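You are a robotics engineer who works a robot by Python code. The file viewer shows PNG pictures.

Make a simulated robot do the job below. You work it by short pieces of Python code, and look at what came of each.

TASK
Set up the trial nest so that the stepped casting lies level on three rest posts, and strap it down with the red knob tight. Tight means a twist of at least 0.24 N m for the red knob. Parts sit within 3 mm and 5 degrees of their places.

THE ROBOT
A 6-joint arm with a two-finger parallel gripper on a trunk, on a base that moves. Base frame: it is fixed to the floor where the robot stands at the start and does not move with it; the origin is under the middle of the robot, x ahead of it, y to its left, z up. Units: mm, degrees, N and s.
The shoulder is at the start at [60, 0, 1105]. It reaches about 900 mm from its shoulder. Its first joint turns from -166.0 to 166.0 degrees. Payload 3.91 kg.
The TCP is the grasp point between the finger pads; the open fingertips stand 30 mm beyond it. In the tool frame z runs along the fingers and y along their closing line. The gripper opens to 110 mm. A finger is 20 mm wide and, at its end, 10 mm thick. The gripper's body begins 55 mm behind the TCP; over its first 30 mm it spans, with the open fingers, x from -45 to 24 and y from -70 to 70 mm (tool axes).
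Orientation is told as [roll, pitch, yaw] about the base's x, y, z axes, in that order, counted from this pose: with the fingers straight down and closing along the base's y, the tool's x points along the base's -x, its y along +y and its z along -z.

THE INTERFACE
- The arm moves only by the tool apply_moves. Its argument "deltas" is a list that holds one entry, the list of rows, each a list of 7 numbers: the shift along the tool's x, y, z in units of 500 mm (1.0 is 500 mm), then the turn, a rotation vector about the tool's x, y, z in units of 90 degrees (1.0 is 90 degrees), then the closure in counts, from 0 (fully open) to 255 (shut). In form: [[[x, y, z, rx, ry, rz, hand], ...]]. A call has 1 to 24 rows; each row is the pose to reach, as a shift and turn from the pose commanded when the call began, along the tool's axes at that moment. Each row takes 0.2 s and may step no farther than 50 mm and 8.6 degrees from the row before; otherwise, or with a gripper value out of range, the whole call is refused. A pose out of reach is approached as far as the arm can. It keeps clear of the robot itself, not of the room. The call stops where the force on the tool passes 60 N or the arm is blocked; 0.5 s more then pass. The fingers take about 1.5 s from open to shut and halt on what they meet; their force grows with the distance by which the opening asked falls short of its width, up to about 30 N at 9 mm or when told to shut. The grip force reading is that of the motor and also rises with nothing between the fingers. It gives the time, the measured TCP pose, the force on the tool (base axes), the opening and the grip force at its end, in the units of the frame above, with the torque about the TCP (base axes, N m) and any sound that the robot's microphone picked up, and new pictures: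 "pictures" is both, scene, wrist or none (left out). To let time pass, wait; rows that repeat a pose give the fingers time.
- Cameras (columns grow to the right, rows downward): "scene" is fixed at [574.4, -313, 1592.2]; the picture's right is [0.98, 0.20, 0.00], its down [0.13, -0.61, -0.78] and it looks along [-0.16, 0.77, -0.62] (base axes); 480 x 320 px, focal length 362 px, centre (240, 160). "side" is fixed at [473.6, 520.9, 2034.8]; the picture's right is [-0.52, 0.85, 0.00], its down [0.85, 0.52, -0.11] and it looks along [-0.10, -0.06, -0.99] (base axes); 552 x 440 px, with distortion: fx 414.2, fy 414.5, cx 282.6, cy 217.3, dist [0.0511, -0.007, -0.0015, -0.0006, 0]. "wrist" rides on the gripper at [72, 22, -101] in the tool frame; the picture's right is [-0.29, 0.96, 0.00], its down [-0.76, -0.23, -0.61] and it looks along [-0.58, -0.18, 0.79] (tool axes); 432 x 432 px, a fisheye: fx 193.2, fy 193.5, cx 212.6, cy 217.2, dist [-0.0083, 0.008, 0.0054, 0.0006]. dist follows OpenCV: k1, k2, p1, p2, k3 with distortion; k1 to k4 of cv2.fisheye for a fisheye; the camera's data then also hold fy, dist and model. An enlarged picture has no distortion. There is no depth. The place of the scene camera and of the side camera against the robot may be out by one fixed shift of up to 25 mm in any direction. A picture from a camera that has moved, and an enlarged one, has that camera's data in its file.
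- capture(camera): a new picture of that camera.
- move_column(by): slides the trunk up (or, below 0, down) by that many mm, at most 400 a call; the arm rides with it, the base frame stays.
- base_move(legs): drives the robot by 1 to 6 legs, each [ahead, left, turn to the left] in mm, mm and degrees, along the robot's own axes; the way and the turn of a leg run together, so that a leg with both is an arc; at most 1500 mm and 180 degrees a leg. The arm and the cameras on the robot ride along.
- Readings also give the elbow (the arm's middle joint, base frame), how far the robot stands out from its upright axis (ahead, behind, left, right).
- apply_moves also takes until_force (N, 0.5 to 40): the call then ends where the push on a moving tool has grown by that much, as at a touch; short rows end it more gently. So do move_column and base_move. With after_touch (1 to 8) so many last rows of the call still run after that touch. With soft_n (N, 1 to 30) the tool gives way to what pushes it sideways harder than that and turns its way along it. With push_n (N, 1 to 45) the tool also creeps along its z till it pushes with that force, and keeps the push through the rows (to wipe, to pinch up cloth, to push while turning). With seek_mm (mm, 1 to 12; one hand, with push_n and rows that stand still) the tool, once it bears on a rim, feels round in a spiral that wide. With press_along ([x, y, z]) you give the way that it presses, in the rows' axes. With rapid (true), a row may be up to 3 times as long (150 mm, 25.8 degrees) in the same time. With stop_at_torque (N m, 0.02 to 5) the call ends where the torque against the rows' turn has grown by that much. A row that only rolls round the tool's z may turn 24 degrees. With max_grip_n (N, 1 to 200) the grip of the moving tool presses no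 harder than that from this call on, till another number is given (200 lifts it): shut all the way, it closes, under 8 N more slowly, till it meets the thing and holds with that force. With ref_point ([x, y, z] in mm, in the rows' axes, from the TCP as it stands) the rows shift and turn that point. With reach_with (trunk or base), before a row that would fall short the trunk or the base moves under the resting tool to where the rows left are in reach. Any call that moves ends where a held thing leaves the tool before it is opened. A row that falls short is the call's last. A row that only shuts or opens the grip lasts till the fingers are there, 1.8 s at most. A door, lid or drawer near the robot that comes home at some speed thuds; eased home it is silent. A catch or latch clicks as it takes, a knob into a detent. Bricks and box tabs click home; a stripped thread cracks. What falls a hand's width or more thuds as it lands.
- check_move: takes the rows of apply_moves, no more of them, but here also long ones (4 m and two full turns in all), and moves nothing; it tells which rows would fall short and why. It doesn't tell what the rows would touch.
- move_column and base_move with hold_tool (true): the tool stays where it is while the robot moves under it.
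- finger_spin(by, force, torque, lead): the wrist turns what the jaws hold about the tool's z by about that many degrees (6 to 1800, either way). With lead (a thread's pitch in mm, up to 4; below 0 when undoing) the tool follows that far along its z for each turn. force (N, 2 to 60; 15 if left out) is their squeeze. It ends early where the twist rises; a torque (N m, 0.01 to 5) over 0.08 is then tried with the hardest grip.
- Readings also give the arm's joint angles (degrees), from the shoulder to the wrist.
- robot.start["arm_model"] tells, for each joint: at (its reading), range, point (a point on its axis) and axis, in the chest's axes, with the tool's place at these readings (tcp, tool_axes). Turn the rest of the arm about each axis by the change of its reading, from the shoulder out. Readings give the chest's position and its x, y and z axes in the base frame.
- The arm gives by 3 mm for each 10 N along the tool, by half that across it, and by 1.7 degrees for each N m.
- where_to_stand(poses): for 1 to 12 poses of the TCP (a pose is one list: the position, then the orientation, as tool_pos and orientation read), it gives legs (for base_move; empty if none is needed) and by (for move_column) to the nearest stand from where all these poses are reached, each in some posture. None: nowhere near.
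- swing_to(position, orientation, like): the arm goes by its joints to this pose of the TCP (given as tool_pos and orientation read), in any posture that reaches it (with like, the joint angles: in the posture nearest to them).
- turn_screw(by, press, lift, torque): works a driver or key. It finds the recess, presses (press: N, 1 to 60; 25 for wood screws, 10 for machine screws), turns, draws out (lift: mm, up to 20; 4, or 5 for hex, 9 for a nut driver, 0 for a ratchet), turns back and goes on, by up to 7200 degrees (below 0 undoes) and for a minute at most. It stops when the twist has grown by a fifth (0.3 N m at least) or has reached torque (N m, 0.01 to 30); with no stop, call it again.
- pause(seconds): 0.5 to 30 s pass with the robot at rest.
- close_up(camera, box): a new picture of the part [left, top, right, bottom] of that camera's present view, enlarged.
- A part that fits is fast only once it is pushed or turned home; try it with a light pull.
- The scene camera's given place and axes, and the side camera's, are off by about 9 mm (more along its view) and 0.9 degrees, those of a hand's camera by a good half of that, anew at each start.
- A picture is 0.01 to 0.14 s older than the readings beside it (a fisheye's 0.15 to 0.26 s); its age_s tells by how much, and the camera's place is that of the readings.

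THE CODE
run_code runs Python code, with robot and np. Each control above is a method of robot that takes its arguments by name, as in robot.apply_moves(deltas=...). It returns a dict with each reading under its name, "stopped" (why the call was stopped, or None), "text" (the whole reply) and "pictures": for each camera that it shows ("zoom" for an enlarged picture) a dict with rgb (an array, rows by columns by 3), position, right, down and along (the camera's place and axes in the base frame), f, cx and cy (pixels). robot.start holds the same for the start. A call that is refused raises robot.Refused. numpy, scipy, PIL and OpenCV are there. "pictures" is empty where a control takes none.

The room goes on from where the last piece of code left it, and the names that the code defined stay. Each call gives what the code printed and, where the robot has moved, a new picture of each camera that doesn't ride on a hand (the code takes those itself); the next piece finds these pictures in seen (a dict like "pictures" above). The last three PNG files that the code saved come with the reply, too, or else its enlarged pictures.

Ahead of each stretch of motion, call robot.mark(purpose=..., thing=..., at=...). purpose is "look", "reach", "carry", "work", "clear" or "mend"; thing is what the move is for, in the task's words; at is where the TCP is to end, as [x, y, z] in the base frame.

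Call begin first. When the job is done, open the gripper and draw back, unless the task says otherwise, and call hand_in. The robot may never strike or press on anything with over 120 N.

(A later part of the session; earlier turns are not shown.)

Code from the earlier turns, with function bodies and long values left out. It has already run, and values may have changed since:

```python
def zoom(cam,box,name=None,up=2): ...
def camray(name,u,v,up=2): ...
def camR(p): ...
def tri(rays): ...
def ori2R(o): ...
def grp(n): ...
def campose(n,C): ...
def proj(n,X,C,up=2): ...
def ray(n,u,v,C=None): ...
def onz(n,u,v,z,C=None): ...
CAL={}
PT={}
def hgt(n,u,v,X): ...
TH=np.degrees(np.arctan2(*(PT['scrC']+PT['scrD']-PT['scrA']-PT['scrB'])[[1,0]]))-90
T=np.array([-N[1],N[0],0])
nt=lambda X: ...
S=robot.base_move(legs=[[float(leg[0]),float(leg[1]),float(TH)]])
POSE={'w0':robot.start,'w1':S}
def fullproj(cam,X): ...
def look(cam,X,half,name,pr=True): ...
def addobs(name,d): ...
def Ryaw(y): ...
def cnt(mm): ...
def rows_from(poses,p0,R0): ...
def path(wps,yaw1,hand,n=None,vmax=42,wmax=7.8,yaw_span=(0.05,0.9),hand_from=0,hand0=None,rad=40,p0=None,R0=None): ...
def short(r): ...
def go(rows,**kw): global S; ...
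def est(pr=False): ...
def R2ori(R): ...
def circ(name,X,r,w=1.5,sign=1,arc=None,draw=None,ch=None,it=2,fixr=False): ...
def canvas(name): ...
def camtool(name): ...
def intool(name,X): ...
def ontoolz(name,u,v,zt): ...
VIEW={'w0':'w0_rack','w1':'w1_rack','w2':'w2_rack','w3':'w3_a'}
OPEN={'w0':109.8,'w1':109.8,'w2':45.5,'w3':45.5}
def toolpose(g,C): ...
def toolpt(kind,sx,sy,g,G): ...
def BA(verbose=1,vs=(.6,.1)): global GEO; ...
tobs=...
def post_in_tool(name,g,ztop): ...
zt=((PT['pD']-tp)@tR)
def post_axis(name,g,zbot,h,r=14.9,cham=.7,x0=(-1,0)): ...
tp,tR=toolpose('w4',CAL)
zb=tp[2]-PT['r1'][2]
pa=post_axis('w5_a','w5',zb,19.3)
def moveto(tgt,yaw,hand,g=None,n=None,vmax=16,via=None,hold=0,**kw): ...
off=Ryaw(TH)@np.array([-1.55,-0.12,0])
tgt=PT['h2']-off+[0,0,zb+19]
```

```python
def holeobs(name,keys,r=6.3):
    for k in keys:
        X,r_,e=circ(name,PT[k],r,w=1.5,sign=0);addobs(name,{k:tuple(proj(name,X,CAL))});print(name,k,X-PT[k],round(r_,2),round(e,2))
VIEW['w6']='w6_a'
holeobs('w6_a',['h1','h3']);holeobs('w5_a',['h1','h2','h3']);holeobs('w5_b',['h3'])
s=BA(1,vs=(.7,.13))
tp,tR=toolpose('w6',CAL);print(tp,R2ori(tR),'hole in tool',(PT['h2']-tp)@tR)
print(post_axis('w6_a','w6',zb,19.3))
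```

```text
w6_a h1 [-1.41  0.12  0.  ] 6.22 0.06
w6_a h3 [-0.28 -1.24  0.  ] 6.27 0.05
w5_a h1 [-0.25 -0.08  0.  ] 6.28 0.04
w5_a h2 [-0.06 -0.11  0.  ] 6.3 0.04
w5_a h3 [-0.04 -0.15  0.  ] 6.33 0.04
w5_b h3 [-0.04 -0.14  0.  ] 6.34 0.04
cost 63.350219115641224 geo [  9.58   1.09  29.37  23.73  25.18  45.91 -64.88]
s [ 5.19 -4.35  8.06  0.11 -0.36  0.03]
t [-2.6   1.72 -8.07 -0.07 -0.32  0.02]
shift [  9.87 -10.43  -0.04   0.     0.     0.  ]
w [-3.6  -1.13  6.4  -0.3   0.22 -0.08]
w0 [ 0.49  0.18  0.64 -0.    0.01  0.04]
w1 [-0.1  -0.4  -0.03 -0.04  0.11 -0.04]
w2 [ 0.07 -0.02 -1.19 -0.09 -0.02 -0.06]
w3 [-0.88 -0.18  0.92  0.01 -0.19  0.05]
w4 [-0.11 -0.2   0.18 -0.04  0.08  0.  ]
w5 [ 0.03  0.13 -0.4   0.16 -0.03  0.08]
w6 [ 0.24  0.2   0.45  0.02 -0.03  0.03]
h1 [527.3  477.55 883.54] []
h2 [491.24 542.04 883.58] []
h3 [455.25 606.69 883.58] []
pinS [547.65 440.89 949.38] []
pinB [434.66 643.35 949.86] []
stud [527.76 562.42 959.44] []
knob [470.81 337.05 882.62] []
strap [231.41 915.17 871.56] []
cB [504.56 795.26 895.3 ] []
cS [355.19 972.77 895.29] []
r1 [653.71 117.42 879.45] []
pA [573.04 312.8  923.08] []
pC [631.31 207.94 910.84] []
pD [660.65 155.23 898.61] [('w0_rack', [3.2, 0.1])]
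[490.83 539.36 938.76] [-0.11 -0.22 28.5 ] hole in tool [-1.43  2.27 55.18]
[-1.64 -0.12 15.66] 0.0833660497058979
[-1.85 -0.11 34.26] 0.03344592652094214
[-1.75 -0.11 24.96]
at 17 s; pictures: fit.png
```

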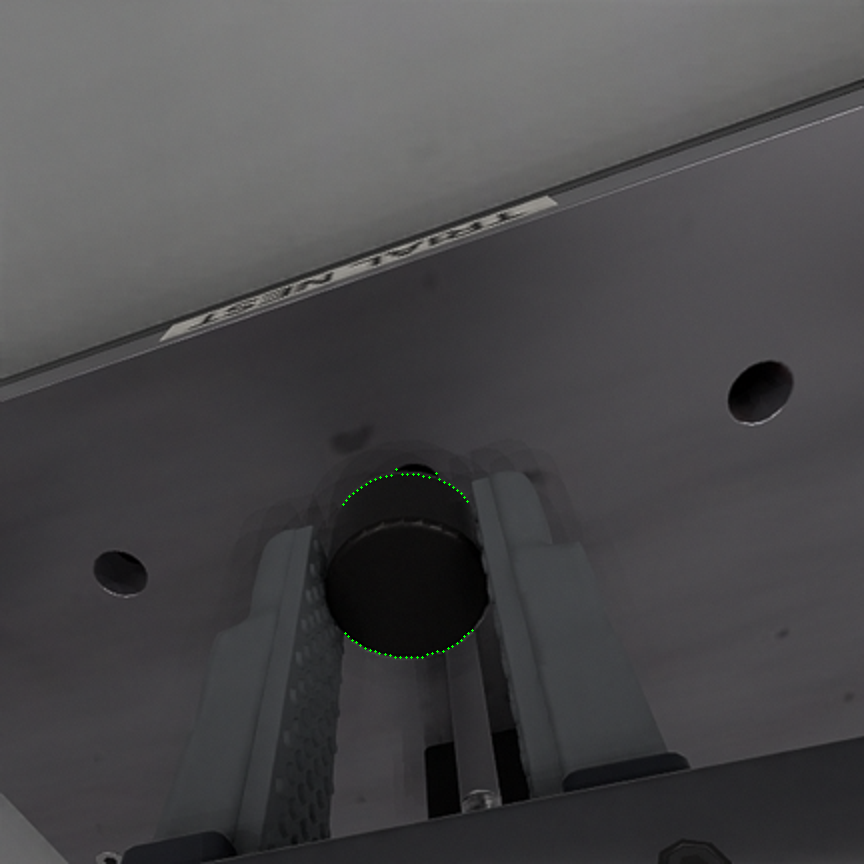

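```python
def rel(steps,hand):
    return [[s[0]/500,s[1]/500,s[2]/500]+([a/90 for a in s[3:6]] if len(s)>3 else [0,0,0])+[float(hand)] for s in [list(map(float,q)) for q in steps]]
robot.mark(purpose='carry',thing='short rest post (19.5 mm) into the middle socket',at=[490,541,918])
go(rel([(0.1,1.0,1.5),(0.2,2.0,3.5),(.2,2.0,6.5),(.2,2,10),(.2,2,14),(.2,2,18),(.2,2,21),(.2,2,23.5)],255),until_force=6)
est(True);POSE['w7']=S
look('wrist',PT['h2'],95,'w7_a')
look('scene',PT['h2']+[0,0,15],25,'s_g7',pr=False)
```

```text
{'stopped': "stopped in row 6: the force on the tool changed by as much as was asked; the commanded pose now lies on the row's line, as far along as the tool got", 'time': 18.5, 'tool_pos': [491.3, 540.8, 929.6], 'orientation': [-0.1, -0.2, 28.6], 'force': [0.3, 0.2, -0.9], 'moment': [0.0, 0.02, -0.01], 'opening': 28.9, 'gripper_force': 30.3, 'joint angles': [7.7, 42.1, 0.0, 93.3, -0.1, 44.4, -6.8]}
["joints allow a turn about the tool's z of: [180.0, -160.0]", "stopped in row 6: the force on the tool changed by as much as was asked; the commanded pose now lies on the row's line, as far along as the tool got"]
cam-derived [489.99 541.09 928.72] [-0.06 -0.24 28.46] read [491.3 540.8 929.6] [-0.1, -0.2, 28.6]
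w7_a {'scrB': [142, 830], 'h1': [145, 568], 'h2': [423, 490], 'h3': [755, 397], 'pl2': [128, 858]}
at 19 s; pictures: scene, side, w7_a.png, s_g7.png
```

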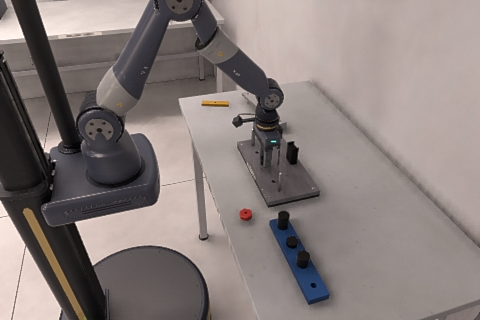

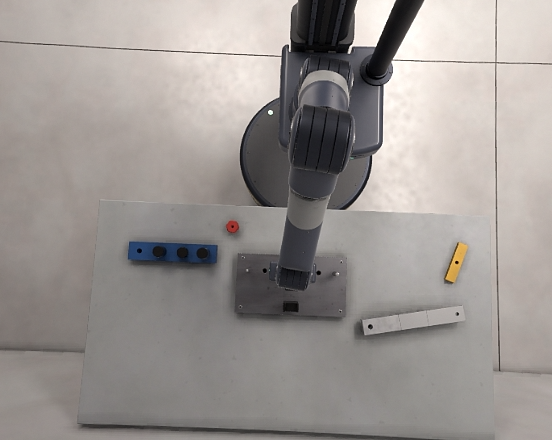

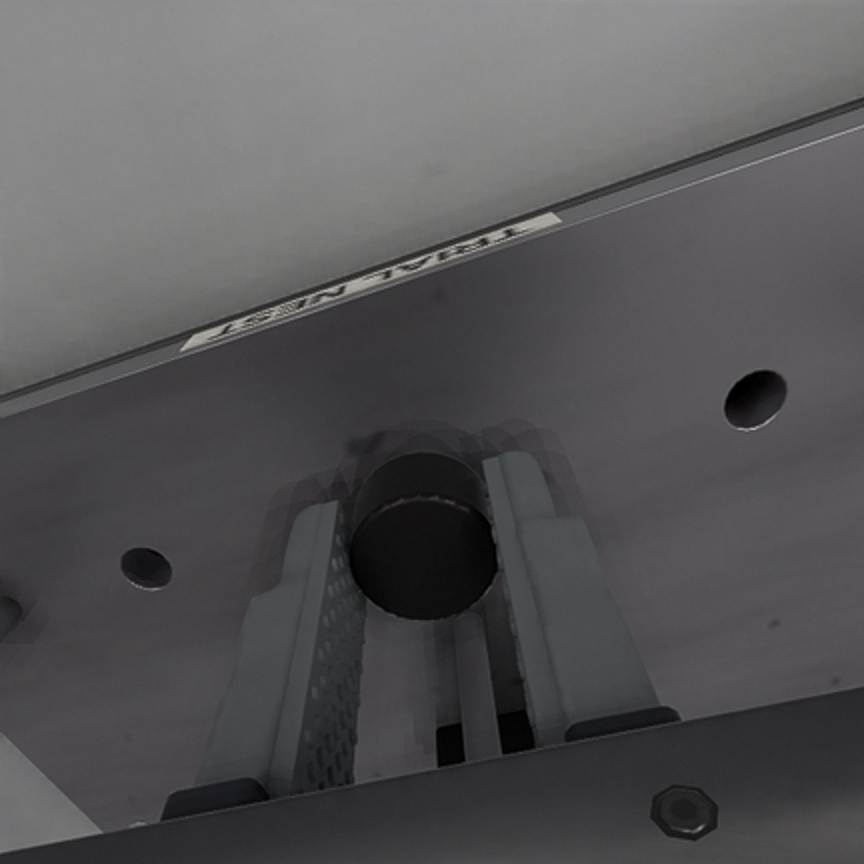

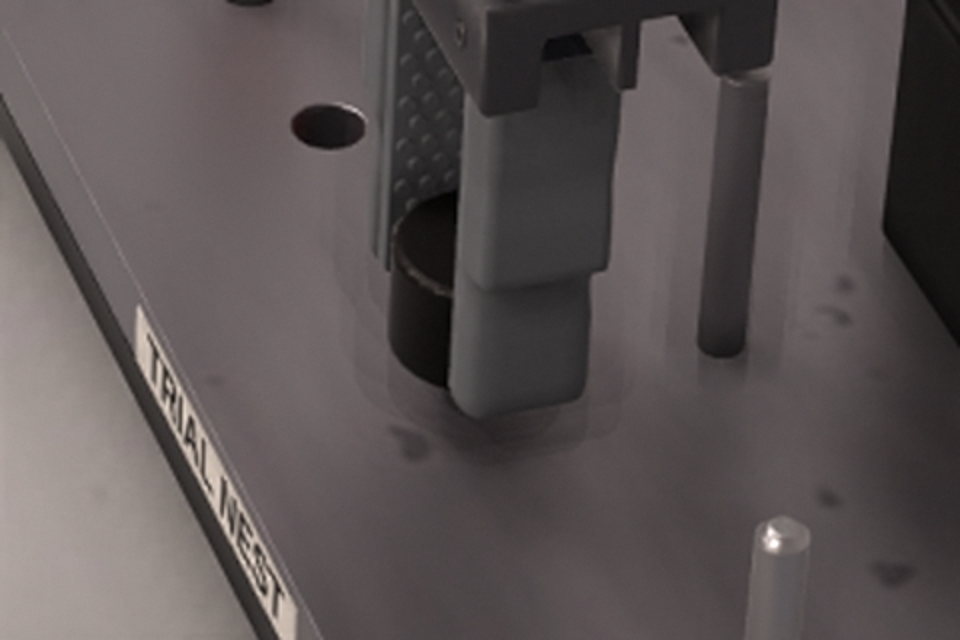

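```python
VIEW['w7']='w7_a'
holeobs('w7_a',['h1','h3'])
s=BA(0,vs=(.7,.13))
tp,tR=toolpose('w7',CAL);print(tp,R2ori(tR),'hole in tool',(PT['h2']-tp)@tR,CAL['w7'])
print(post_axis('w7_a','w7',zb,19.3))
```

```text
w7_a h1 [-0.06  0.49  0.  ] 6.26 0.05
w7_a h3 [0.54 0.33 0.  ] 6.31 0.04
[490.03 540.84 929.04] [-0.09 -0.22 28.48] hole in tool [-1.7   0.49 45.41] [ 0.05 -0.23  0.32 -0.03  0.    0.02]
[-1.9   0.12 15.66] 0.05461809868369816
[-1.88 -0.17 34.26] 0.024952610034170597
[-1.89 -0.03 24.96]
at 19 s; pictures: fit.png
```

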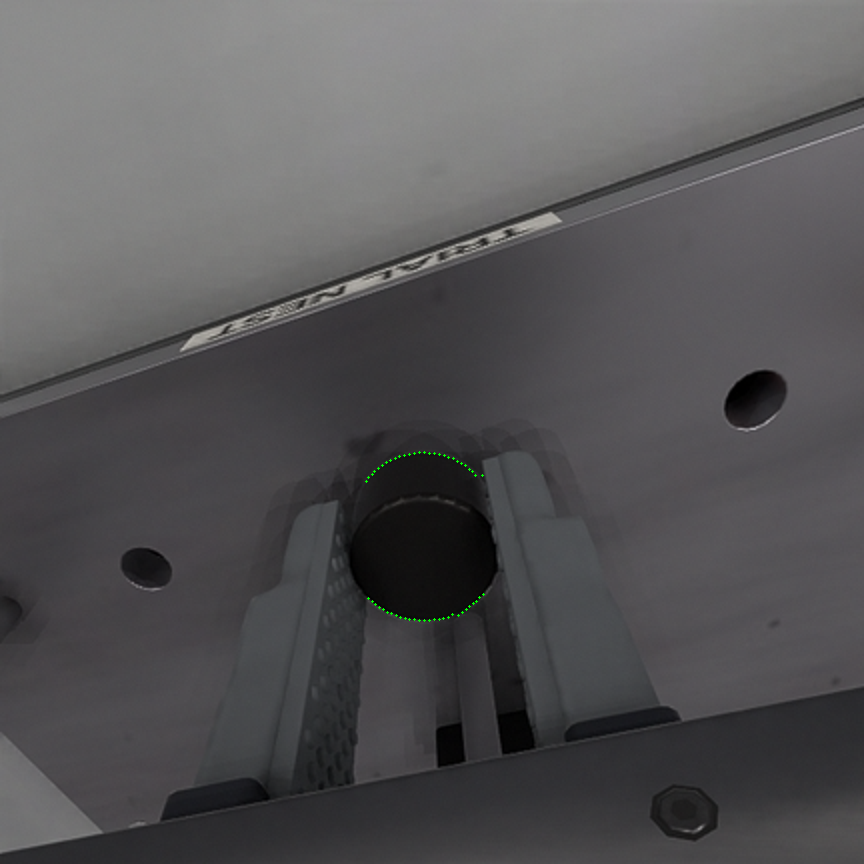

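```python
robot.mark(purpose='carry',thing='short rest post (19.5 mm) into the middle socket',at=[490,541,918])
go(rel([(0.15,.65,0),(0.15,.65,1.5),(.15,.65,4),(.15,.65,7),(.15,.65,10),(.15,.65,12.5),(.15,.65,14)],255),until_force=8)
est(True);POSE['w8']=S
look('wrist',PT['h2'],95,'w8_a')
look('scene',PT['h2']+[0,0,15],25,'s_g8',pr=False)
```

```text
{'stopped': "stopped in row 7: the force on the tool changed by as much as was asked; the commanded pose now lies on the row's line, as far along as the tool got", 'time': 20.5, 'tool_pos': [490.5, 541.4, 917.7], 'orientation': [-0.2, -0.2, 28.6], 'force': [1.8, -1.2, -0.6], 'moment': [-0.04, -0.09, -0.02], 'opening': 28.9, 'gripper_force': 30.4, 'joint angles': [7.5, 43.5, 0.0, 93.3, -0.3, 42.8, -6.4]}
["joints allow a turn about the tool's z of: [180.0, -160.0]", "stopped in row 7: the force on the tool changed by as much as was asked; the commanded pose now lies on the row's line, as far along as the tool got"]
cam-derived [490.96 541.05 918.62] [-0.27 -0.17 28.48] read [490.5 541.4 917.7] [-0.2, -0.2, 28.6]
w8_a {'scrB': [123, 829], 'h1': [122, 560], 'h2': [421, 478], 'h3': [781, 381], 'pl2': [109, 858]}
at 20 s; pictures: scene, side, w8_a.png, s_g8.png
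```

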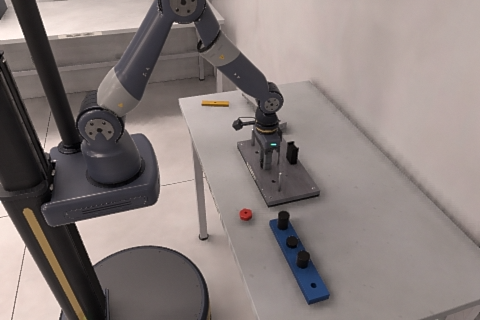

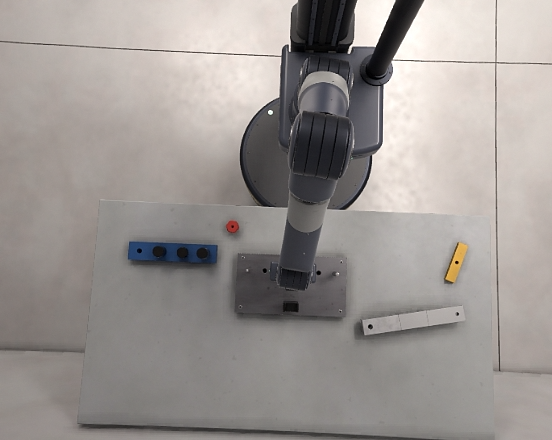

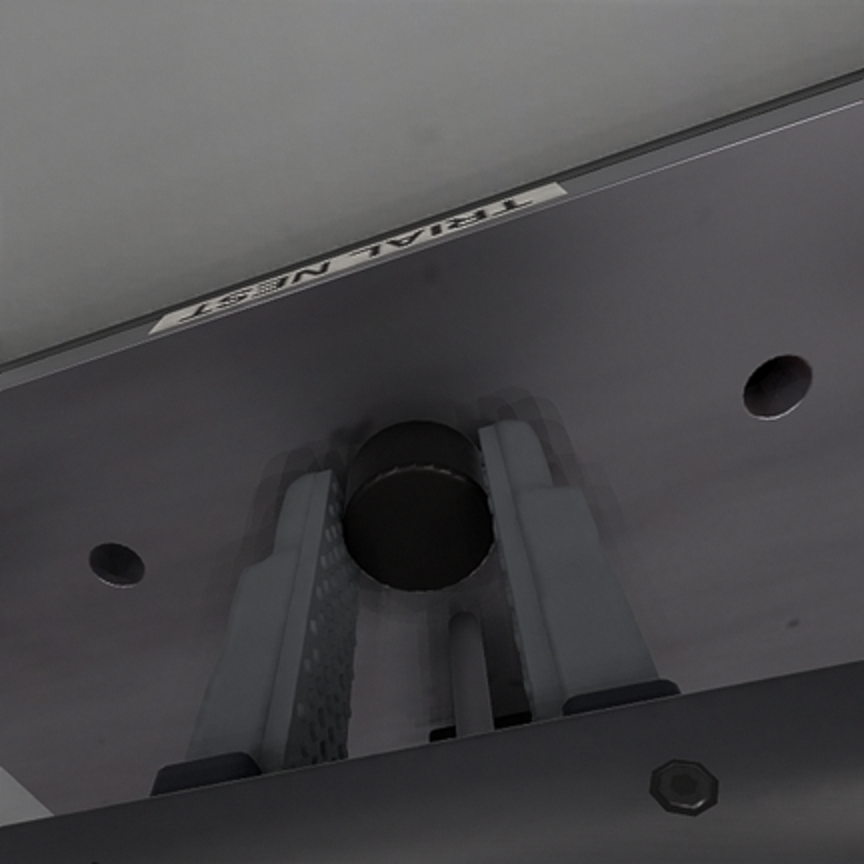

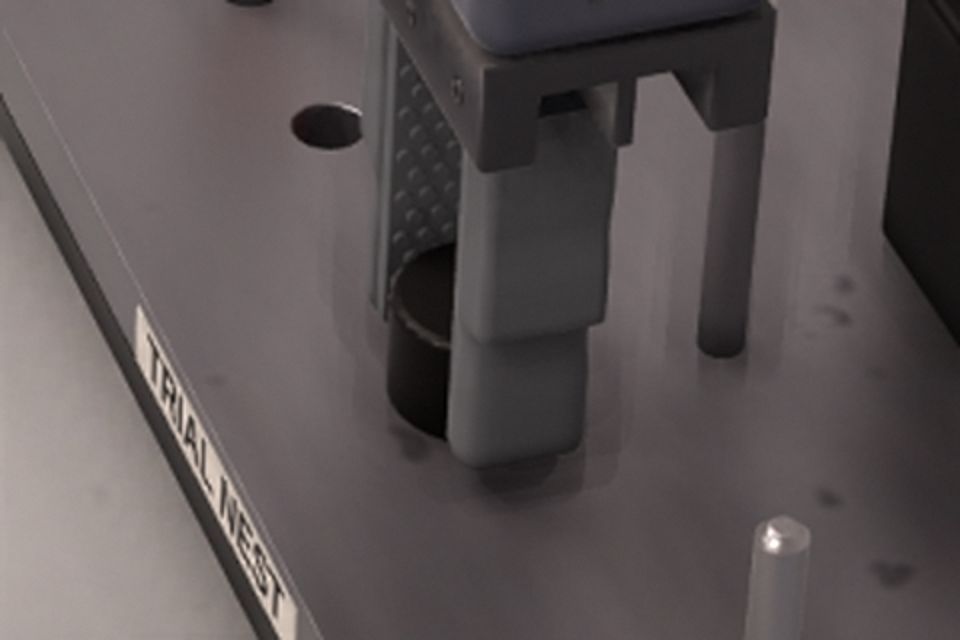

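```python
VIEW['w8']='w8_a';holeobs('w8_a',['h1','h3'])
p0,R0=est()
robot.mark(purpose='clear',thing='short rest post (19.5 mm)',at=[490,541,1010])
go(rel([(0,0,0)],cnt(46)))
tgt=PT['pA'].copy();tgt[2]=968
rows,poses=path([np.r_[p0[:2],1030],np.r_[tgt[:2],1025],tgt],TH+90,cnt(46),rad=55,p0=p0,R0=R0,yaw_span=(.27,.97),wmax=8.2)
for p,R,_ in poses:print(nt(p).round(),R2ori(R)[2].round(),end='; ')
print(len(rows))
robot.mark(purpose='reach',thing='tall rest post (44 mm)',at=tgt.round().tolist())
go(rows);est(True);POSE['w9']=S;VIEW['w9']='w9_a'
look('wrist',(PT['pA']+PT['pB'])/2,95,'w9_a')
look('scene',PT['pA']+[0,0,30],55,'s_g9',pr=False)
```

```text
w8_a h1 [ 1.79 -1.28  0.  ] 6.34 0.07
w8_a h3 [ 1.32 -0.06  0.  ] 6.36 0.04
{'stopped': None, 'time': 21.1, 'tool_pos': [488.4, 543.2, 917.8], 'orientation': [-0.3, -0.2, 28.4], 'force': [0.2, -0.7, -0.1], 'moment': [-0.03, -0.02, -0.02], 'opening': 46.0, 'gripper_force': 0.1, 'joint angles': [7.4, 43.5, 0.0, 93.4, -0.3, 42.8, -6.2]}
['mean force: [0.4, -0.55, -0.25]', "joints allow a turn about the tool's z of: [180.0, -160.0]"]
[691. 237. 921.] 29.0; [691. 237. 929.] 29.0; [691. 237. 943.] 29.0; [691. 237. 962.] 29.0; [691. 236. 987.] 29.0; [ 690.  227. 1011.] 30.0; [ 686.  207. 1026.] 36.0; [ 682.  181. 1029.] 44.0; [ 678.  156. 1028.] 51.0; [ 674.  130. 1028.] 59.0; [ 670.  104. 1027.] 67.0; [ 666.   78. 1027.] 75.0; [ 662.   52. 1026.] 83.0; [ 658.   27. 1023.] 91.0; [ 654.    7. 1010.] 99.0; [653.  -1. 993.] 107.0; [653.  -3. 979.] 115.0; [653.  -3. 971.] 119.0; [653.  -3. 968.] 119.0; 19
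{'stopped': None, 'time': 25.4, 'tool_pos': [572.0, 313.2, 968.0], 'orientation': [0.1, 0.2, 118.6], 'force': [0.0, -0.2, 0.0], 'moment': [0.01, -0.02, -0.02], 'opening': 46.0, 'gripper_force': 0.0, 'joint angles': [36.9, 44.1, 0.0, 80.3, -0.3, 55.6, -126.0]}
["joints allow a turn about the tool's z of: [300.0, -40.0]"]
cam-derived [571.83 314.24 967.96] [  0.12   0.16 118.79] read [572.  313.2 968. ] [0.1, 0.2, 118.6]
w9_a {'scrA': [538, 862], 'knob': [735, 750], 'r3': [576, 689], 'pA': [489, 690], 'pB': [420, 431], 'pC': [284, 31], 'pl1': [559, 831]}
at 25 s; pictures: scene, side, w9_a.png, s_g9.png
```

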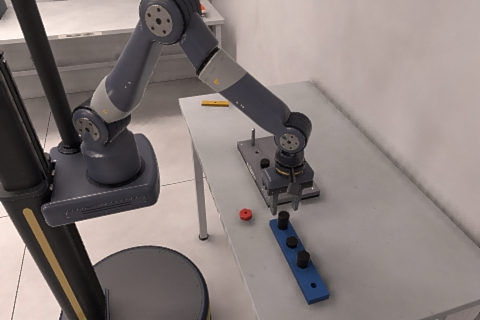

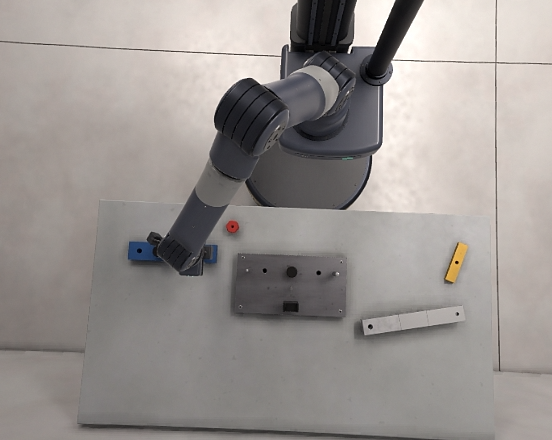

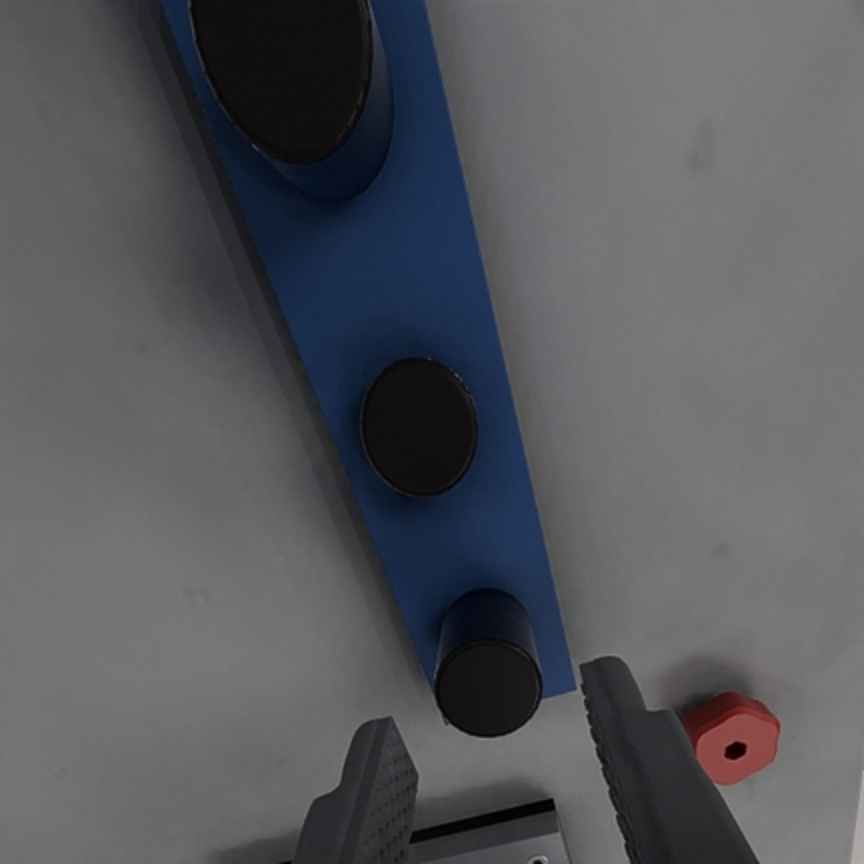

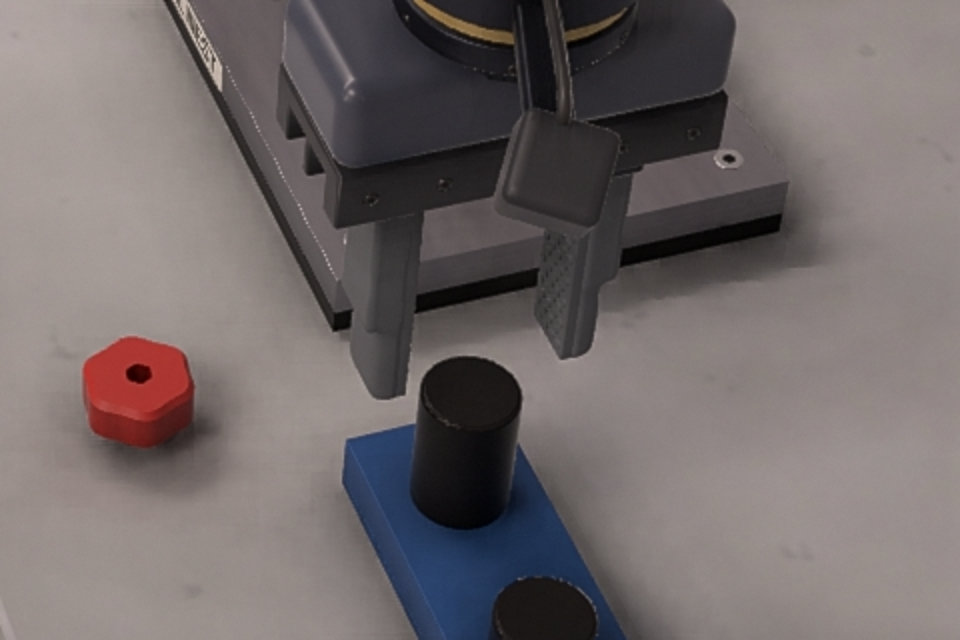

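```python
OPEN['w9']=46.0
addobs('w9_a',{'knob':(735,750),'r3':(576,689),'pA':(489,688.5),'pB':(419.5,428.5),'pl1':(559,831)})
tobs+=[('s_g9','w9','o',1,1,372,200),('s_g9','w9','i',1,1,446,185),('s_g9','w9','o',1,-1,694,134)]
s=BA(1,vs=(.7,.13))
tgt=PT['pA'].copy();tgt[2]=PT['r1'][2]+43
p0,R0=toolpose('w9',CAL);print(p0,tgt)
rows,poses=path([tgt],TH+90,cnt(46),n=5,p0=p0,R0=R0)
rows.append(rows[-1][:6]+[255.])
robot.mark(purpose='reach',thing='tall rest post (44 mm)',at=tgt.round().tolist())
go(rows);est(True);POSE['w10']=S;VIEW['w10']='w10_a'
look('wrist',PT['pA']-[0,0,20],75,'w10_a')
```

```text
cost 71.20145787420444 geo [  9.56   1.03  29.35  23.71  25.16  45.86 -64.68]
s [ 5.08 -4.13  8.11  0.11 -0.39 -0.01]
t [-2.61  1.48 -8.2  -0.05 -0.37 -0.02]
shift [  9.38 -10.64  -0.25  -0.     0.    -0.  ]
w [-3.58 -1.26  6.64 -0.35  0.21 -0.06]
w0 [0.42 0.26 0.67 0.02 0.02 0.02]
w1 [-0.02 -0.48 -0.03 -0.04  0.11 -0.06]
w2 [ 0.13 -0.11 -1.01 -0.09 -0.   -0.06]
w3 [-0.8  -0.22  1.07 -0.01 -0.2   0.03]
w4 [-0.04 -0.25  0.29 -0.06  0.07  0.01]
w5 [ 0.32  0.07 -0.26  0.15 -0.05  0.06]
w6 [ 0.47  0.16  0.54  0.02 -0.07  0.01]
w7 [ 0.15 -0.31  0.39 -0.04 -0.01  0.01]
w8 [-0.52  0.36 -0.64  0.03  0.07  0.05]
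w9 [ 0.11 -0.28 -0.42  0.07  0.01 -0.01]
h1 [527.74 477.45 883.64] []
h2 [491.74 541.94 883.68] []
h3 [455.85 606.58 883.68] []
pinS [548.01 440.75 949.47] []
pinB [435.2  643.23 949.89] []
stud [528.2  562.25 959.54] []
knob [471.16 337.04 882.66] []
strap [232.29 915.1  871.56] []
cB [505.24 795.06 895.4 ] []
cS [356.05 972.6  895.39] []
r1 [653.85 117.37 879.54] []
pA [573.31 312.65 923.12] []
pC [631.49 207.83 910.95] []
pD [660.79 155.14 898.72] [('w0_rack', [3.2, -0.0])]
[571.92 314.08 967.63] [573.31 312.65 922.54]
{'stopped': None, 'time': 27.4, 'tool_pos': [574.1, 310.7, 922.6], 'orientation': [0.1, -0.3, 119.1], 'force': [-0.5, 0.1, -0.4], 'moment': [0.01, 0.03, 0.03], 'opening': 29.6, 'gripper_force': 30.4, 'joint angles': [37.4, 49.2, 0.0, 80.3, 0.2, 50.6, -127.2]}
["joints allow a turn about the tool's z of: [300.0, -40.0]"]
cam-derived [573.66 310.59 922.48] [  0.12  -0.26 119.11] read [574.1 310.7 922.6] [0.1, -0.3, 119.1]
w10_a {'scrA': [517, 796], 'r3': [604, 483], 'pA': [428, 543], 'pl1': [561, 743]}
at 27 s; pictures: scene, side, w10_a.png
```

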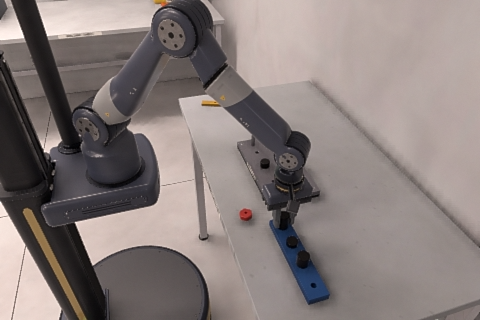

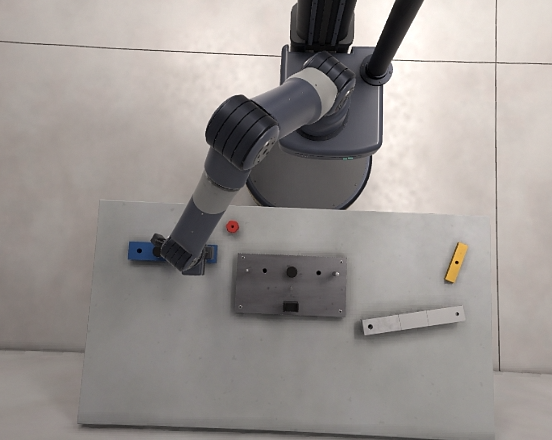

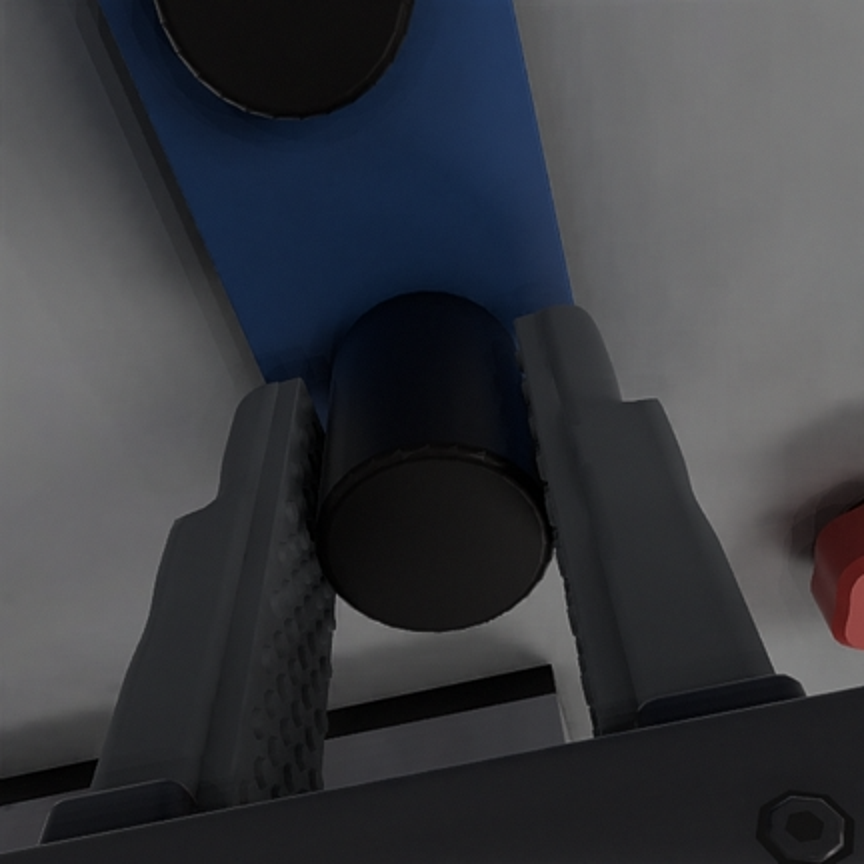

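```python
tp,tR=toolpose('w10',CAL);zb=tp[2]-PT['r1'][2];print(zb)
pa=post_axis('w10_a','w10',zb,43.6,x0=(-1.9,0));print(pa)
p0,R0=est()
tgt=PT['h1']-Ryaw(TH+90)@np.r_[pa[:2],0]+[0,0,zb+26]-2.6*T
rows,poses=path([np.r_[p0[:2],1035],np.r_[tgt[:2],1040],tgt],TH+90,255,rad=45,p0=p0,R0=R0,vmax=30)
for p,R,_ in poses:print(nt(p).round(),end='; ')
print(len(rows))
robot.mark(purpose='carry',thing='tall rest post (44 mm) to the socket by the small pin',at=tgt.round().tolist())
go(rows);est(True);print(tgt);POSE['w11']=S;VIEW['w11']='w11_a'
look('wrist',PT['h1']-15*T,85,'w11_a')
look('scene',PT['h1']+[0,0,15],30,'s_g11',pr=False)
```

```text
42.9378417577517
[-3.16 -0.14  0.04] 0.03925279696068884
[-3.08 -0.25 42.94] 0.03024436366387917
[-3.12 -0.2  21.49]
[653.  -5. 926.]; [653.  -5. 938.]; [653.  -5. 958.]; [653.  -5. 986.]; [ 654.   -1. 1014.]; [ 659.   21. 1033.]; [ 666.   49. 1037.]; [ 673.   78. 1038.]; [ 680.  107. 1038.]; [ 687.  135. 1036.]; [ 692.  154. 1015.]; [693. 157. 988.]; [693. 157. 968.]; [693. 157. 957.]; [693. 157. 953.]; 15
{'stopped': None, 'time': 31.1, 'tool_pos': [531.2, 474.1, 954.6], 'orientation': [-0.2, 0.0, 118.7], 'force': [0.3, 0.2, -2.2], 'moment': [-0.04, -0.01, -0.02], 'opening': 29.6, 'gripper_force': 29.9, 'joint angles': [17.5, 41.3, 0.0, 88.6, -0.1, 49.8, -106.6]}
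["joints allow a turn about the tool's z of: [280.0, -60.0]"]
cam-derived [530.   474.04 954.16] [ -0.15   0.16 118.52] read [531.2 474.1 954.6] [-0.2, 0.0, 118.7]
[530.33 472.34 952.57]
w11_a {'scrA': [522, 234], 'h1': [449, 573], 'h2': [518, 790], 'pinS': [374, 506], 'pl1': [575, 109]}
at 31 s; pictures: scene, side, fit.png, w11_a.png, s_g11.png
```

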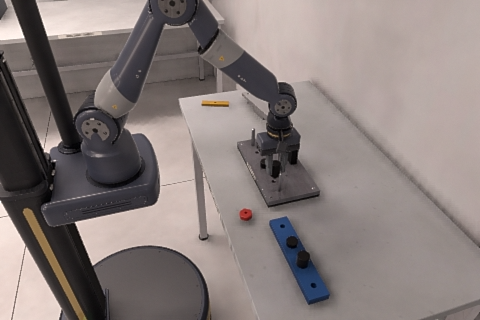

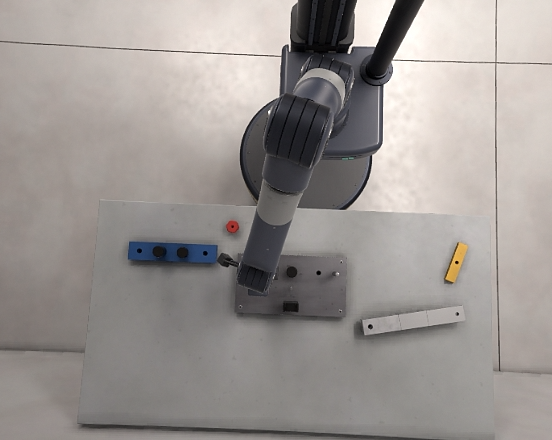

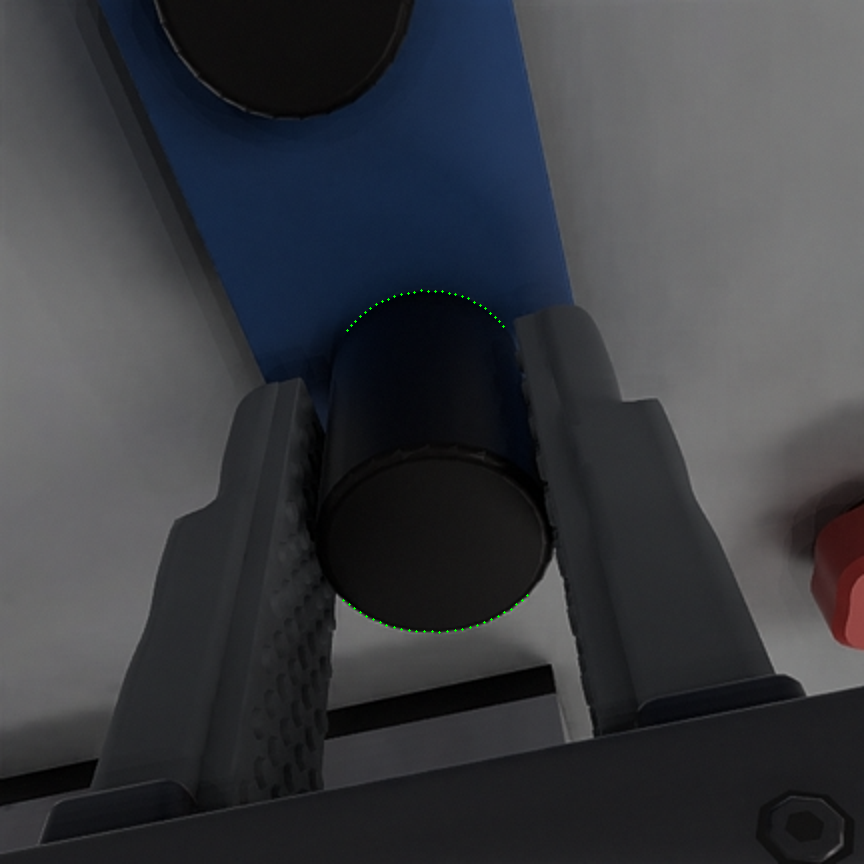

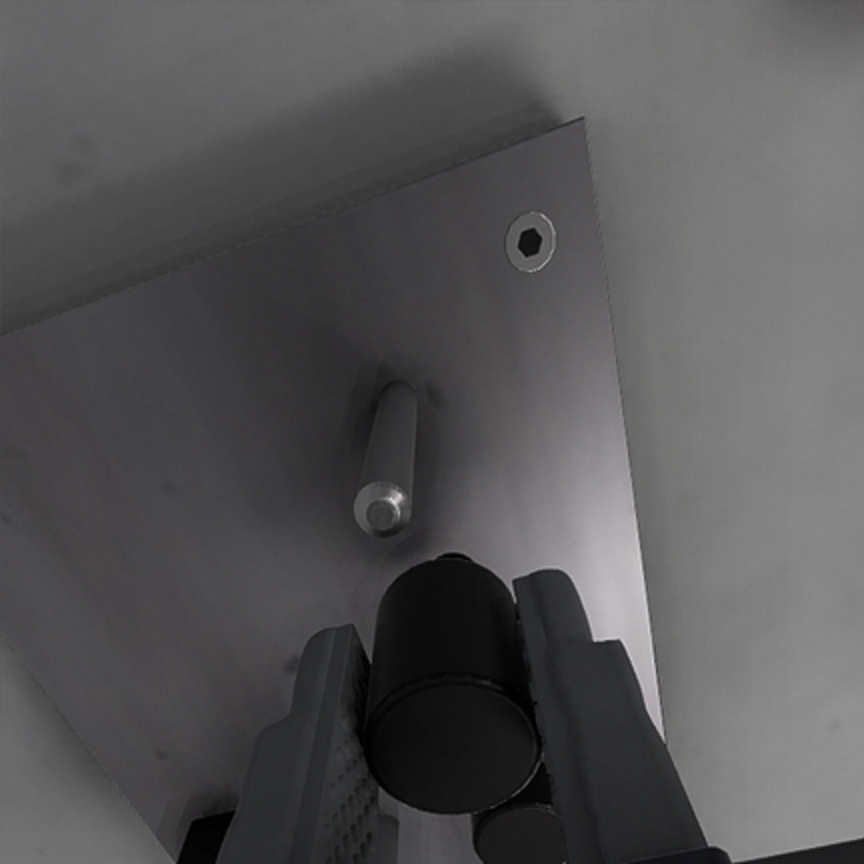

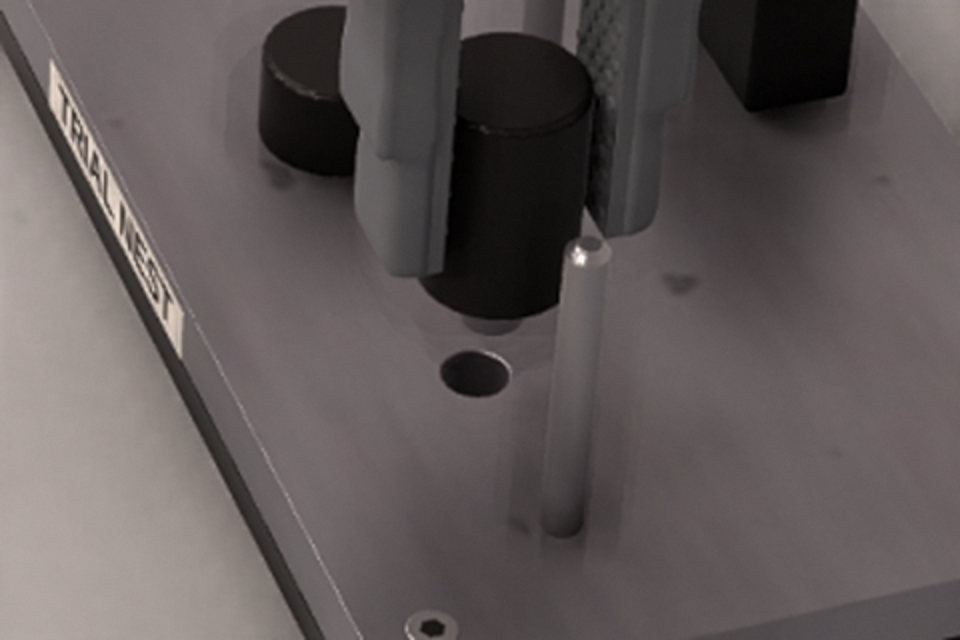

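```python
addobs('w11_a',{'scrA':(530,241.5),'pinS':(381,515),'pl1':(584,120)})
look('wrist',PT['scrB'],30,'w11_b')
look('wrist',PT['h1'],30,'w11_c')
```

```text
w11_b {'scrB': [512, 490], 'pl2': [283, 388]}
w11_c {'h1': [423, 458], 'pinS': [160, 222]}
at 31 s; pictures: w11_b.png, w11_c.png
```

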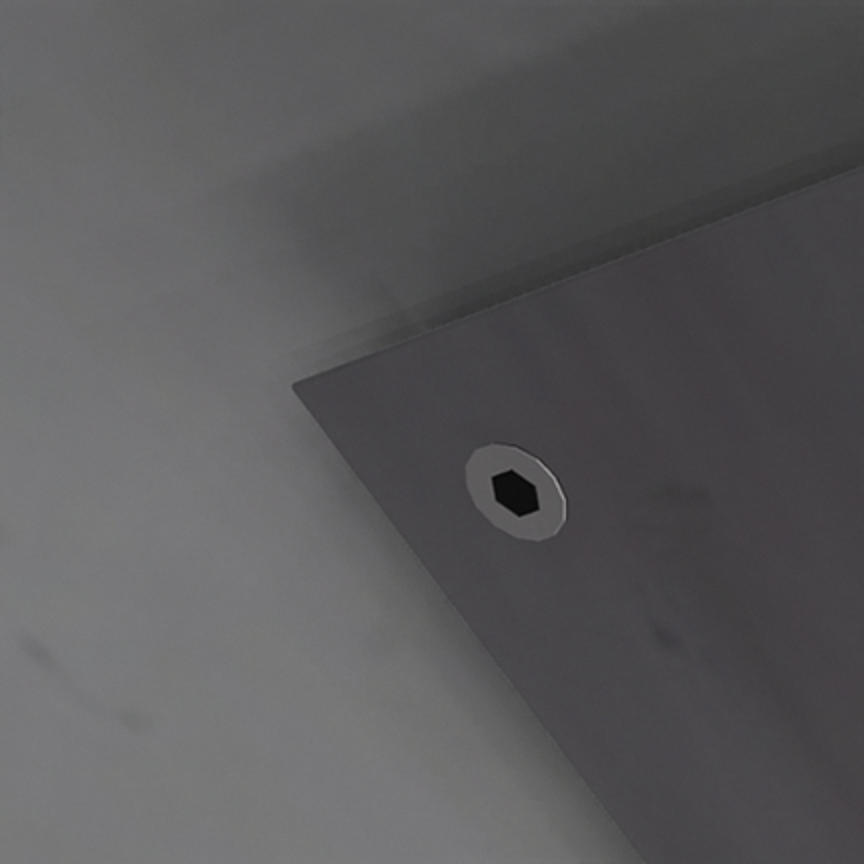

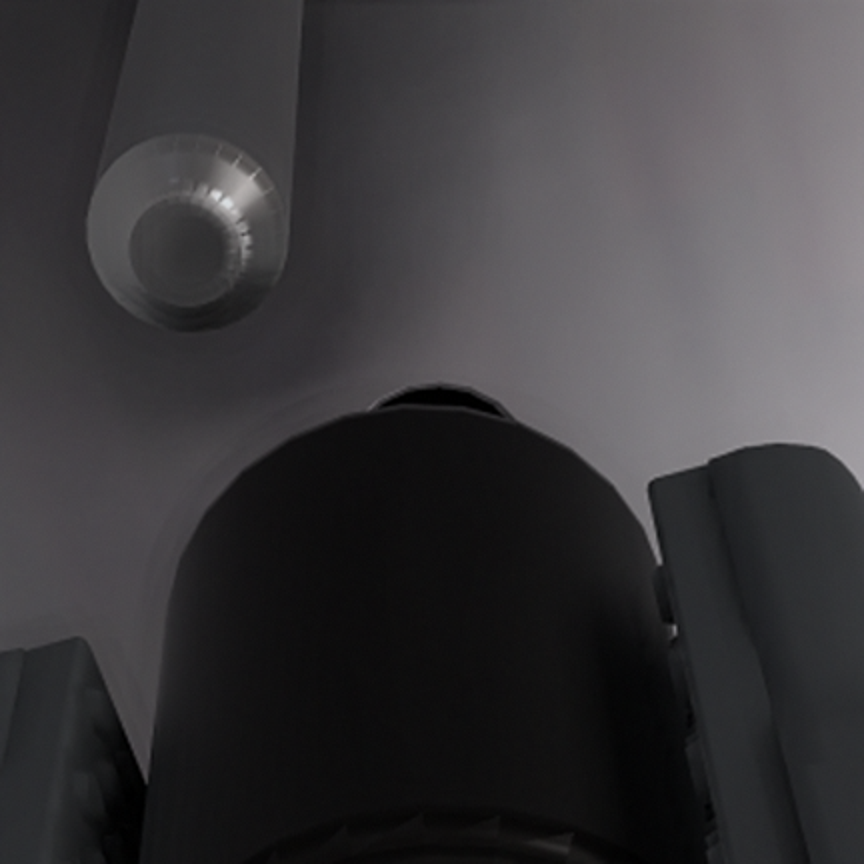

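```python
addobs('w11_b',{'scrB':(515.5,493),'pl2':(290,385)})
addobs('w11_c',{'pinS':(184,250)})
s=BA(0,vs=(.7,.13));print(CAL['w'],CAL['w11'],s.cost)
tp,tR=toolpose('w11',CAL);print(tp,R2ori(tR),'hole in tool',(PT['h1']-tp)@tR)
X,r_,e=circ('w11_c',PT['h1'],6.3,w=1.2,sign=1,arc=(TH-90-14-35,TH-90-14+35),fixr=True);print('arc',(X-tp)@tR,e)
pa=post_axis('w11_a','w11',zb,43.6,x0=(-3,0));print(pa)
```

```text
[-3.69 -1.27  6.47 -0.36  0.26 -0.09] [ 1.04 -0.43 -0.31 -0.01 -0.05  0.32] 80.63052375169555
[530.71 473.51 953.82] [ -0.19   0.19 118.84] hole in tool [-5.24  0.98 69.92]
arc [-5.37  1.02 69.92] 0.05636456160368608
[-2.87 -0.31  0.04] 0.07809551102853796
[-3.06 -0.09 42.94] 0.03527103792617492
[-2.96 -0.2  21.49]
at 31 s; pictures: fit.png
```

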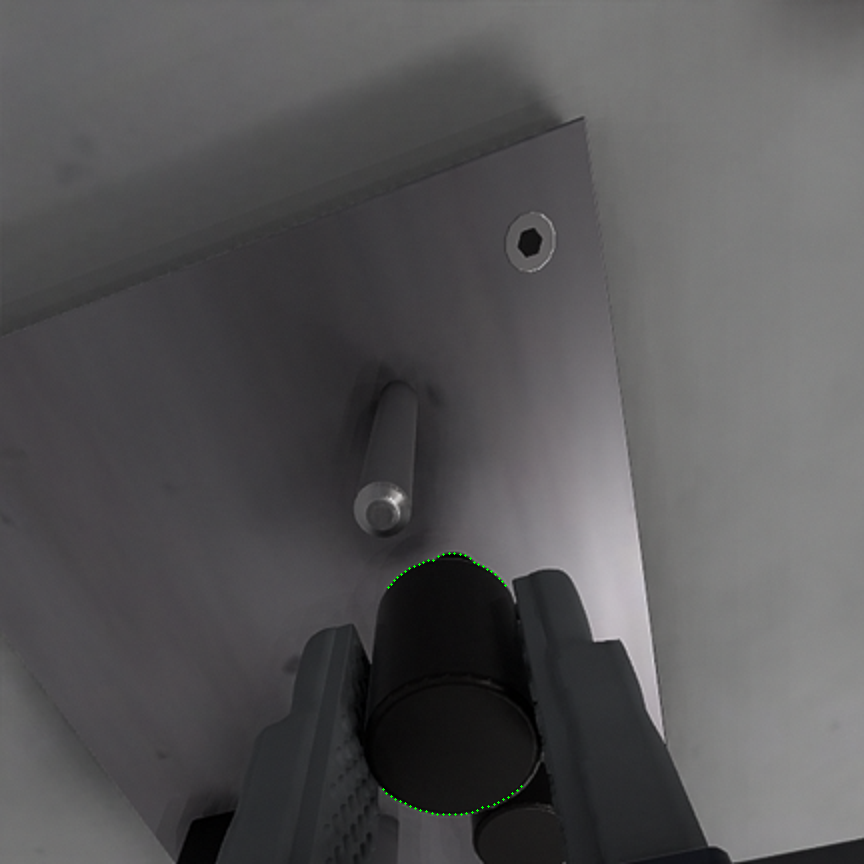

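```python
robot.mark(purpose='carry',thing='tall rest post (44 mm) into its socket',at=[529,475,927])
dx,dy=-2.2,1.15
go(rel([(dx*.5,dy*.5,2.5),(dx,dy,6.5),(dx,dy,10.5),(dx,dy,14),(dx,dy,17),(dx,dy,21),(dx,dy,25),(dx,dy,28),(dx,dy,30)],255),until_force=8)
est(True);POSE['w12']=S;VIEW['w12']='w12_a'
look('wrist',PT['h1']-15*T,95,'w12_a')
look('scene',PT['h1']+[0,0,15],30,'s_g12',pr=False)
```

```text
{'stopped': "stopped in row 9: the force on the tool changed by as much as was asked; the commanded pose now lies on the row's line, as far along as the tool got", 'time': 33.7, 'tool_pos': [528.5, 474.2, 927.5], 'orientation': [-0.2, -0.1, 118.5], 'force': [0.7, 1.8, -1.2], 'moment': [0.09, -0.03, -0.01], 'opening': 29.6, 'gripper_force': 29.9, 'joint angles': [17.4, 44.2, 0.0, 89.6, 0.2, 45.9, -106.7]}
["joints allow a turn about the tool's z of: [280.0, -60.0]", "stopped in row 9: the force on the tool changed by as much as was asked; the commanded pose now lies on the row's line, as far along as the tool got"]
cam-derived [527.1  476.32 927.35] [ -0.37  -0.16 118.49] read [528.5 474.2 927.5] [-0.2, -0.1, 118.5]
w12_a {'scrA': [532, 225], 'h1': [457, 567], 'h2': [525, 769], 'pinS': [366, 532], 'pl1': [590, 90]}
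at 34 s; pictures: scene, side, w12_a.png, s_g12.png
```

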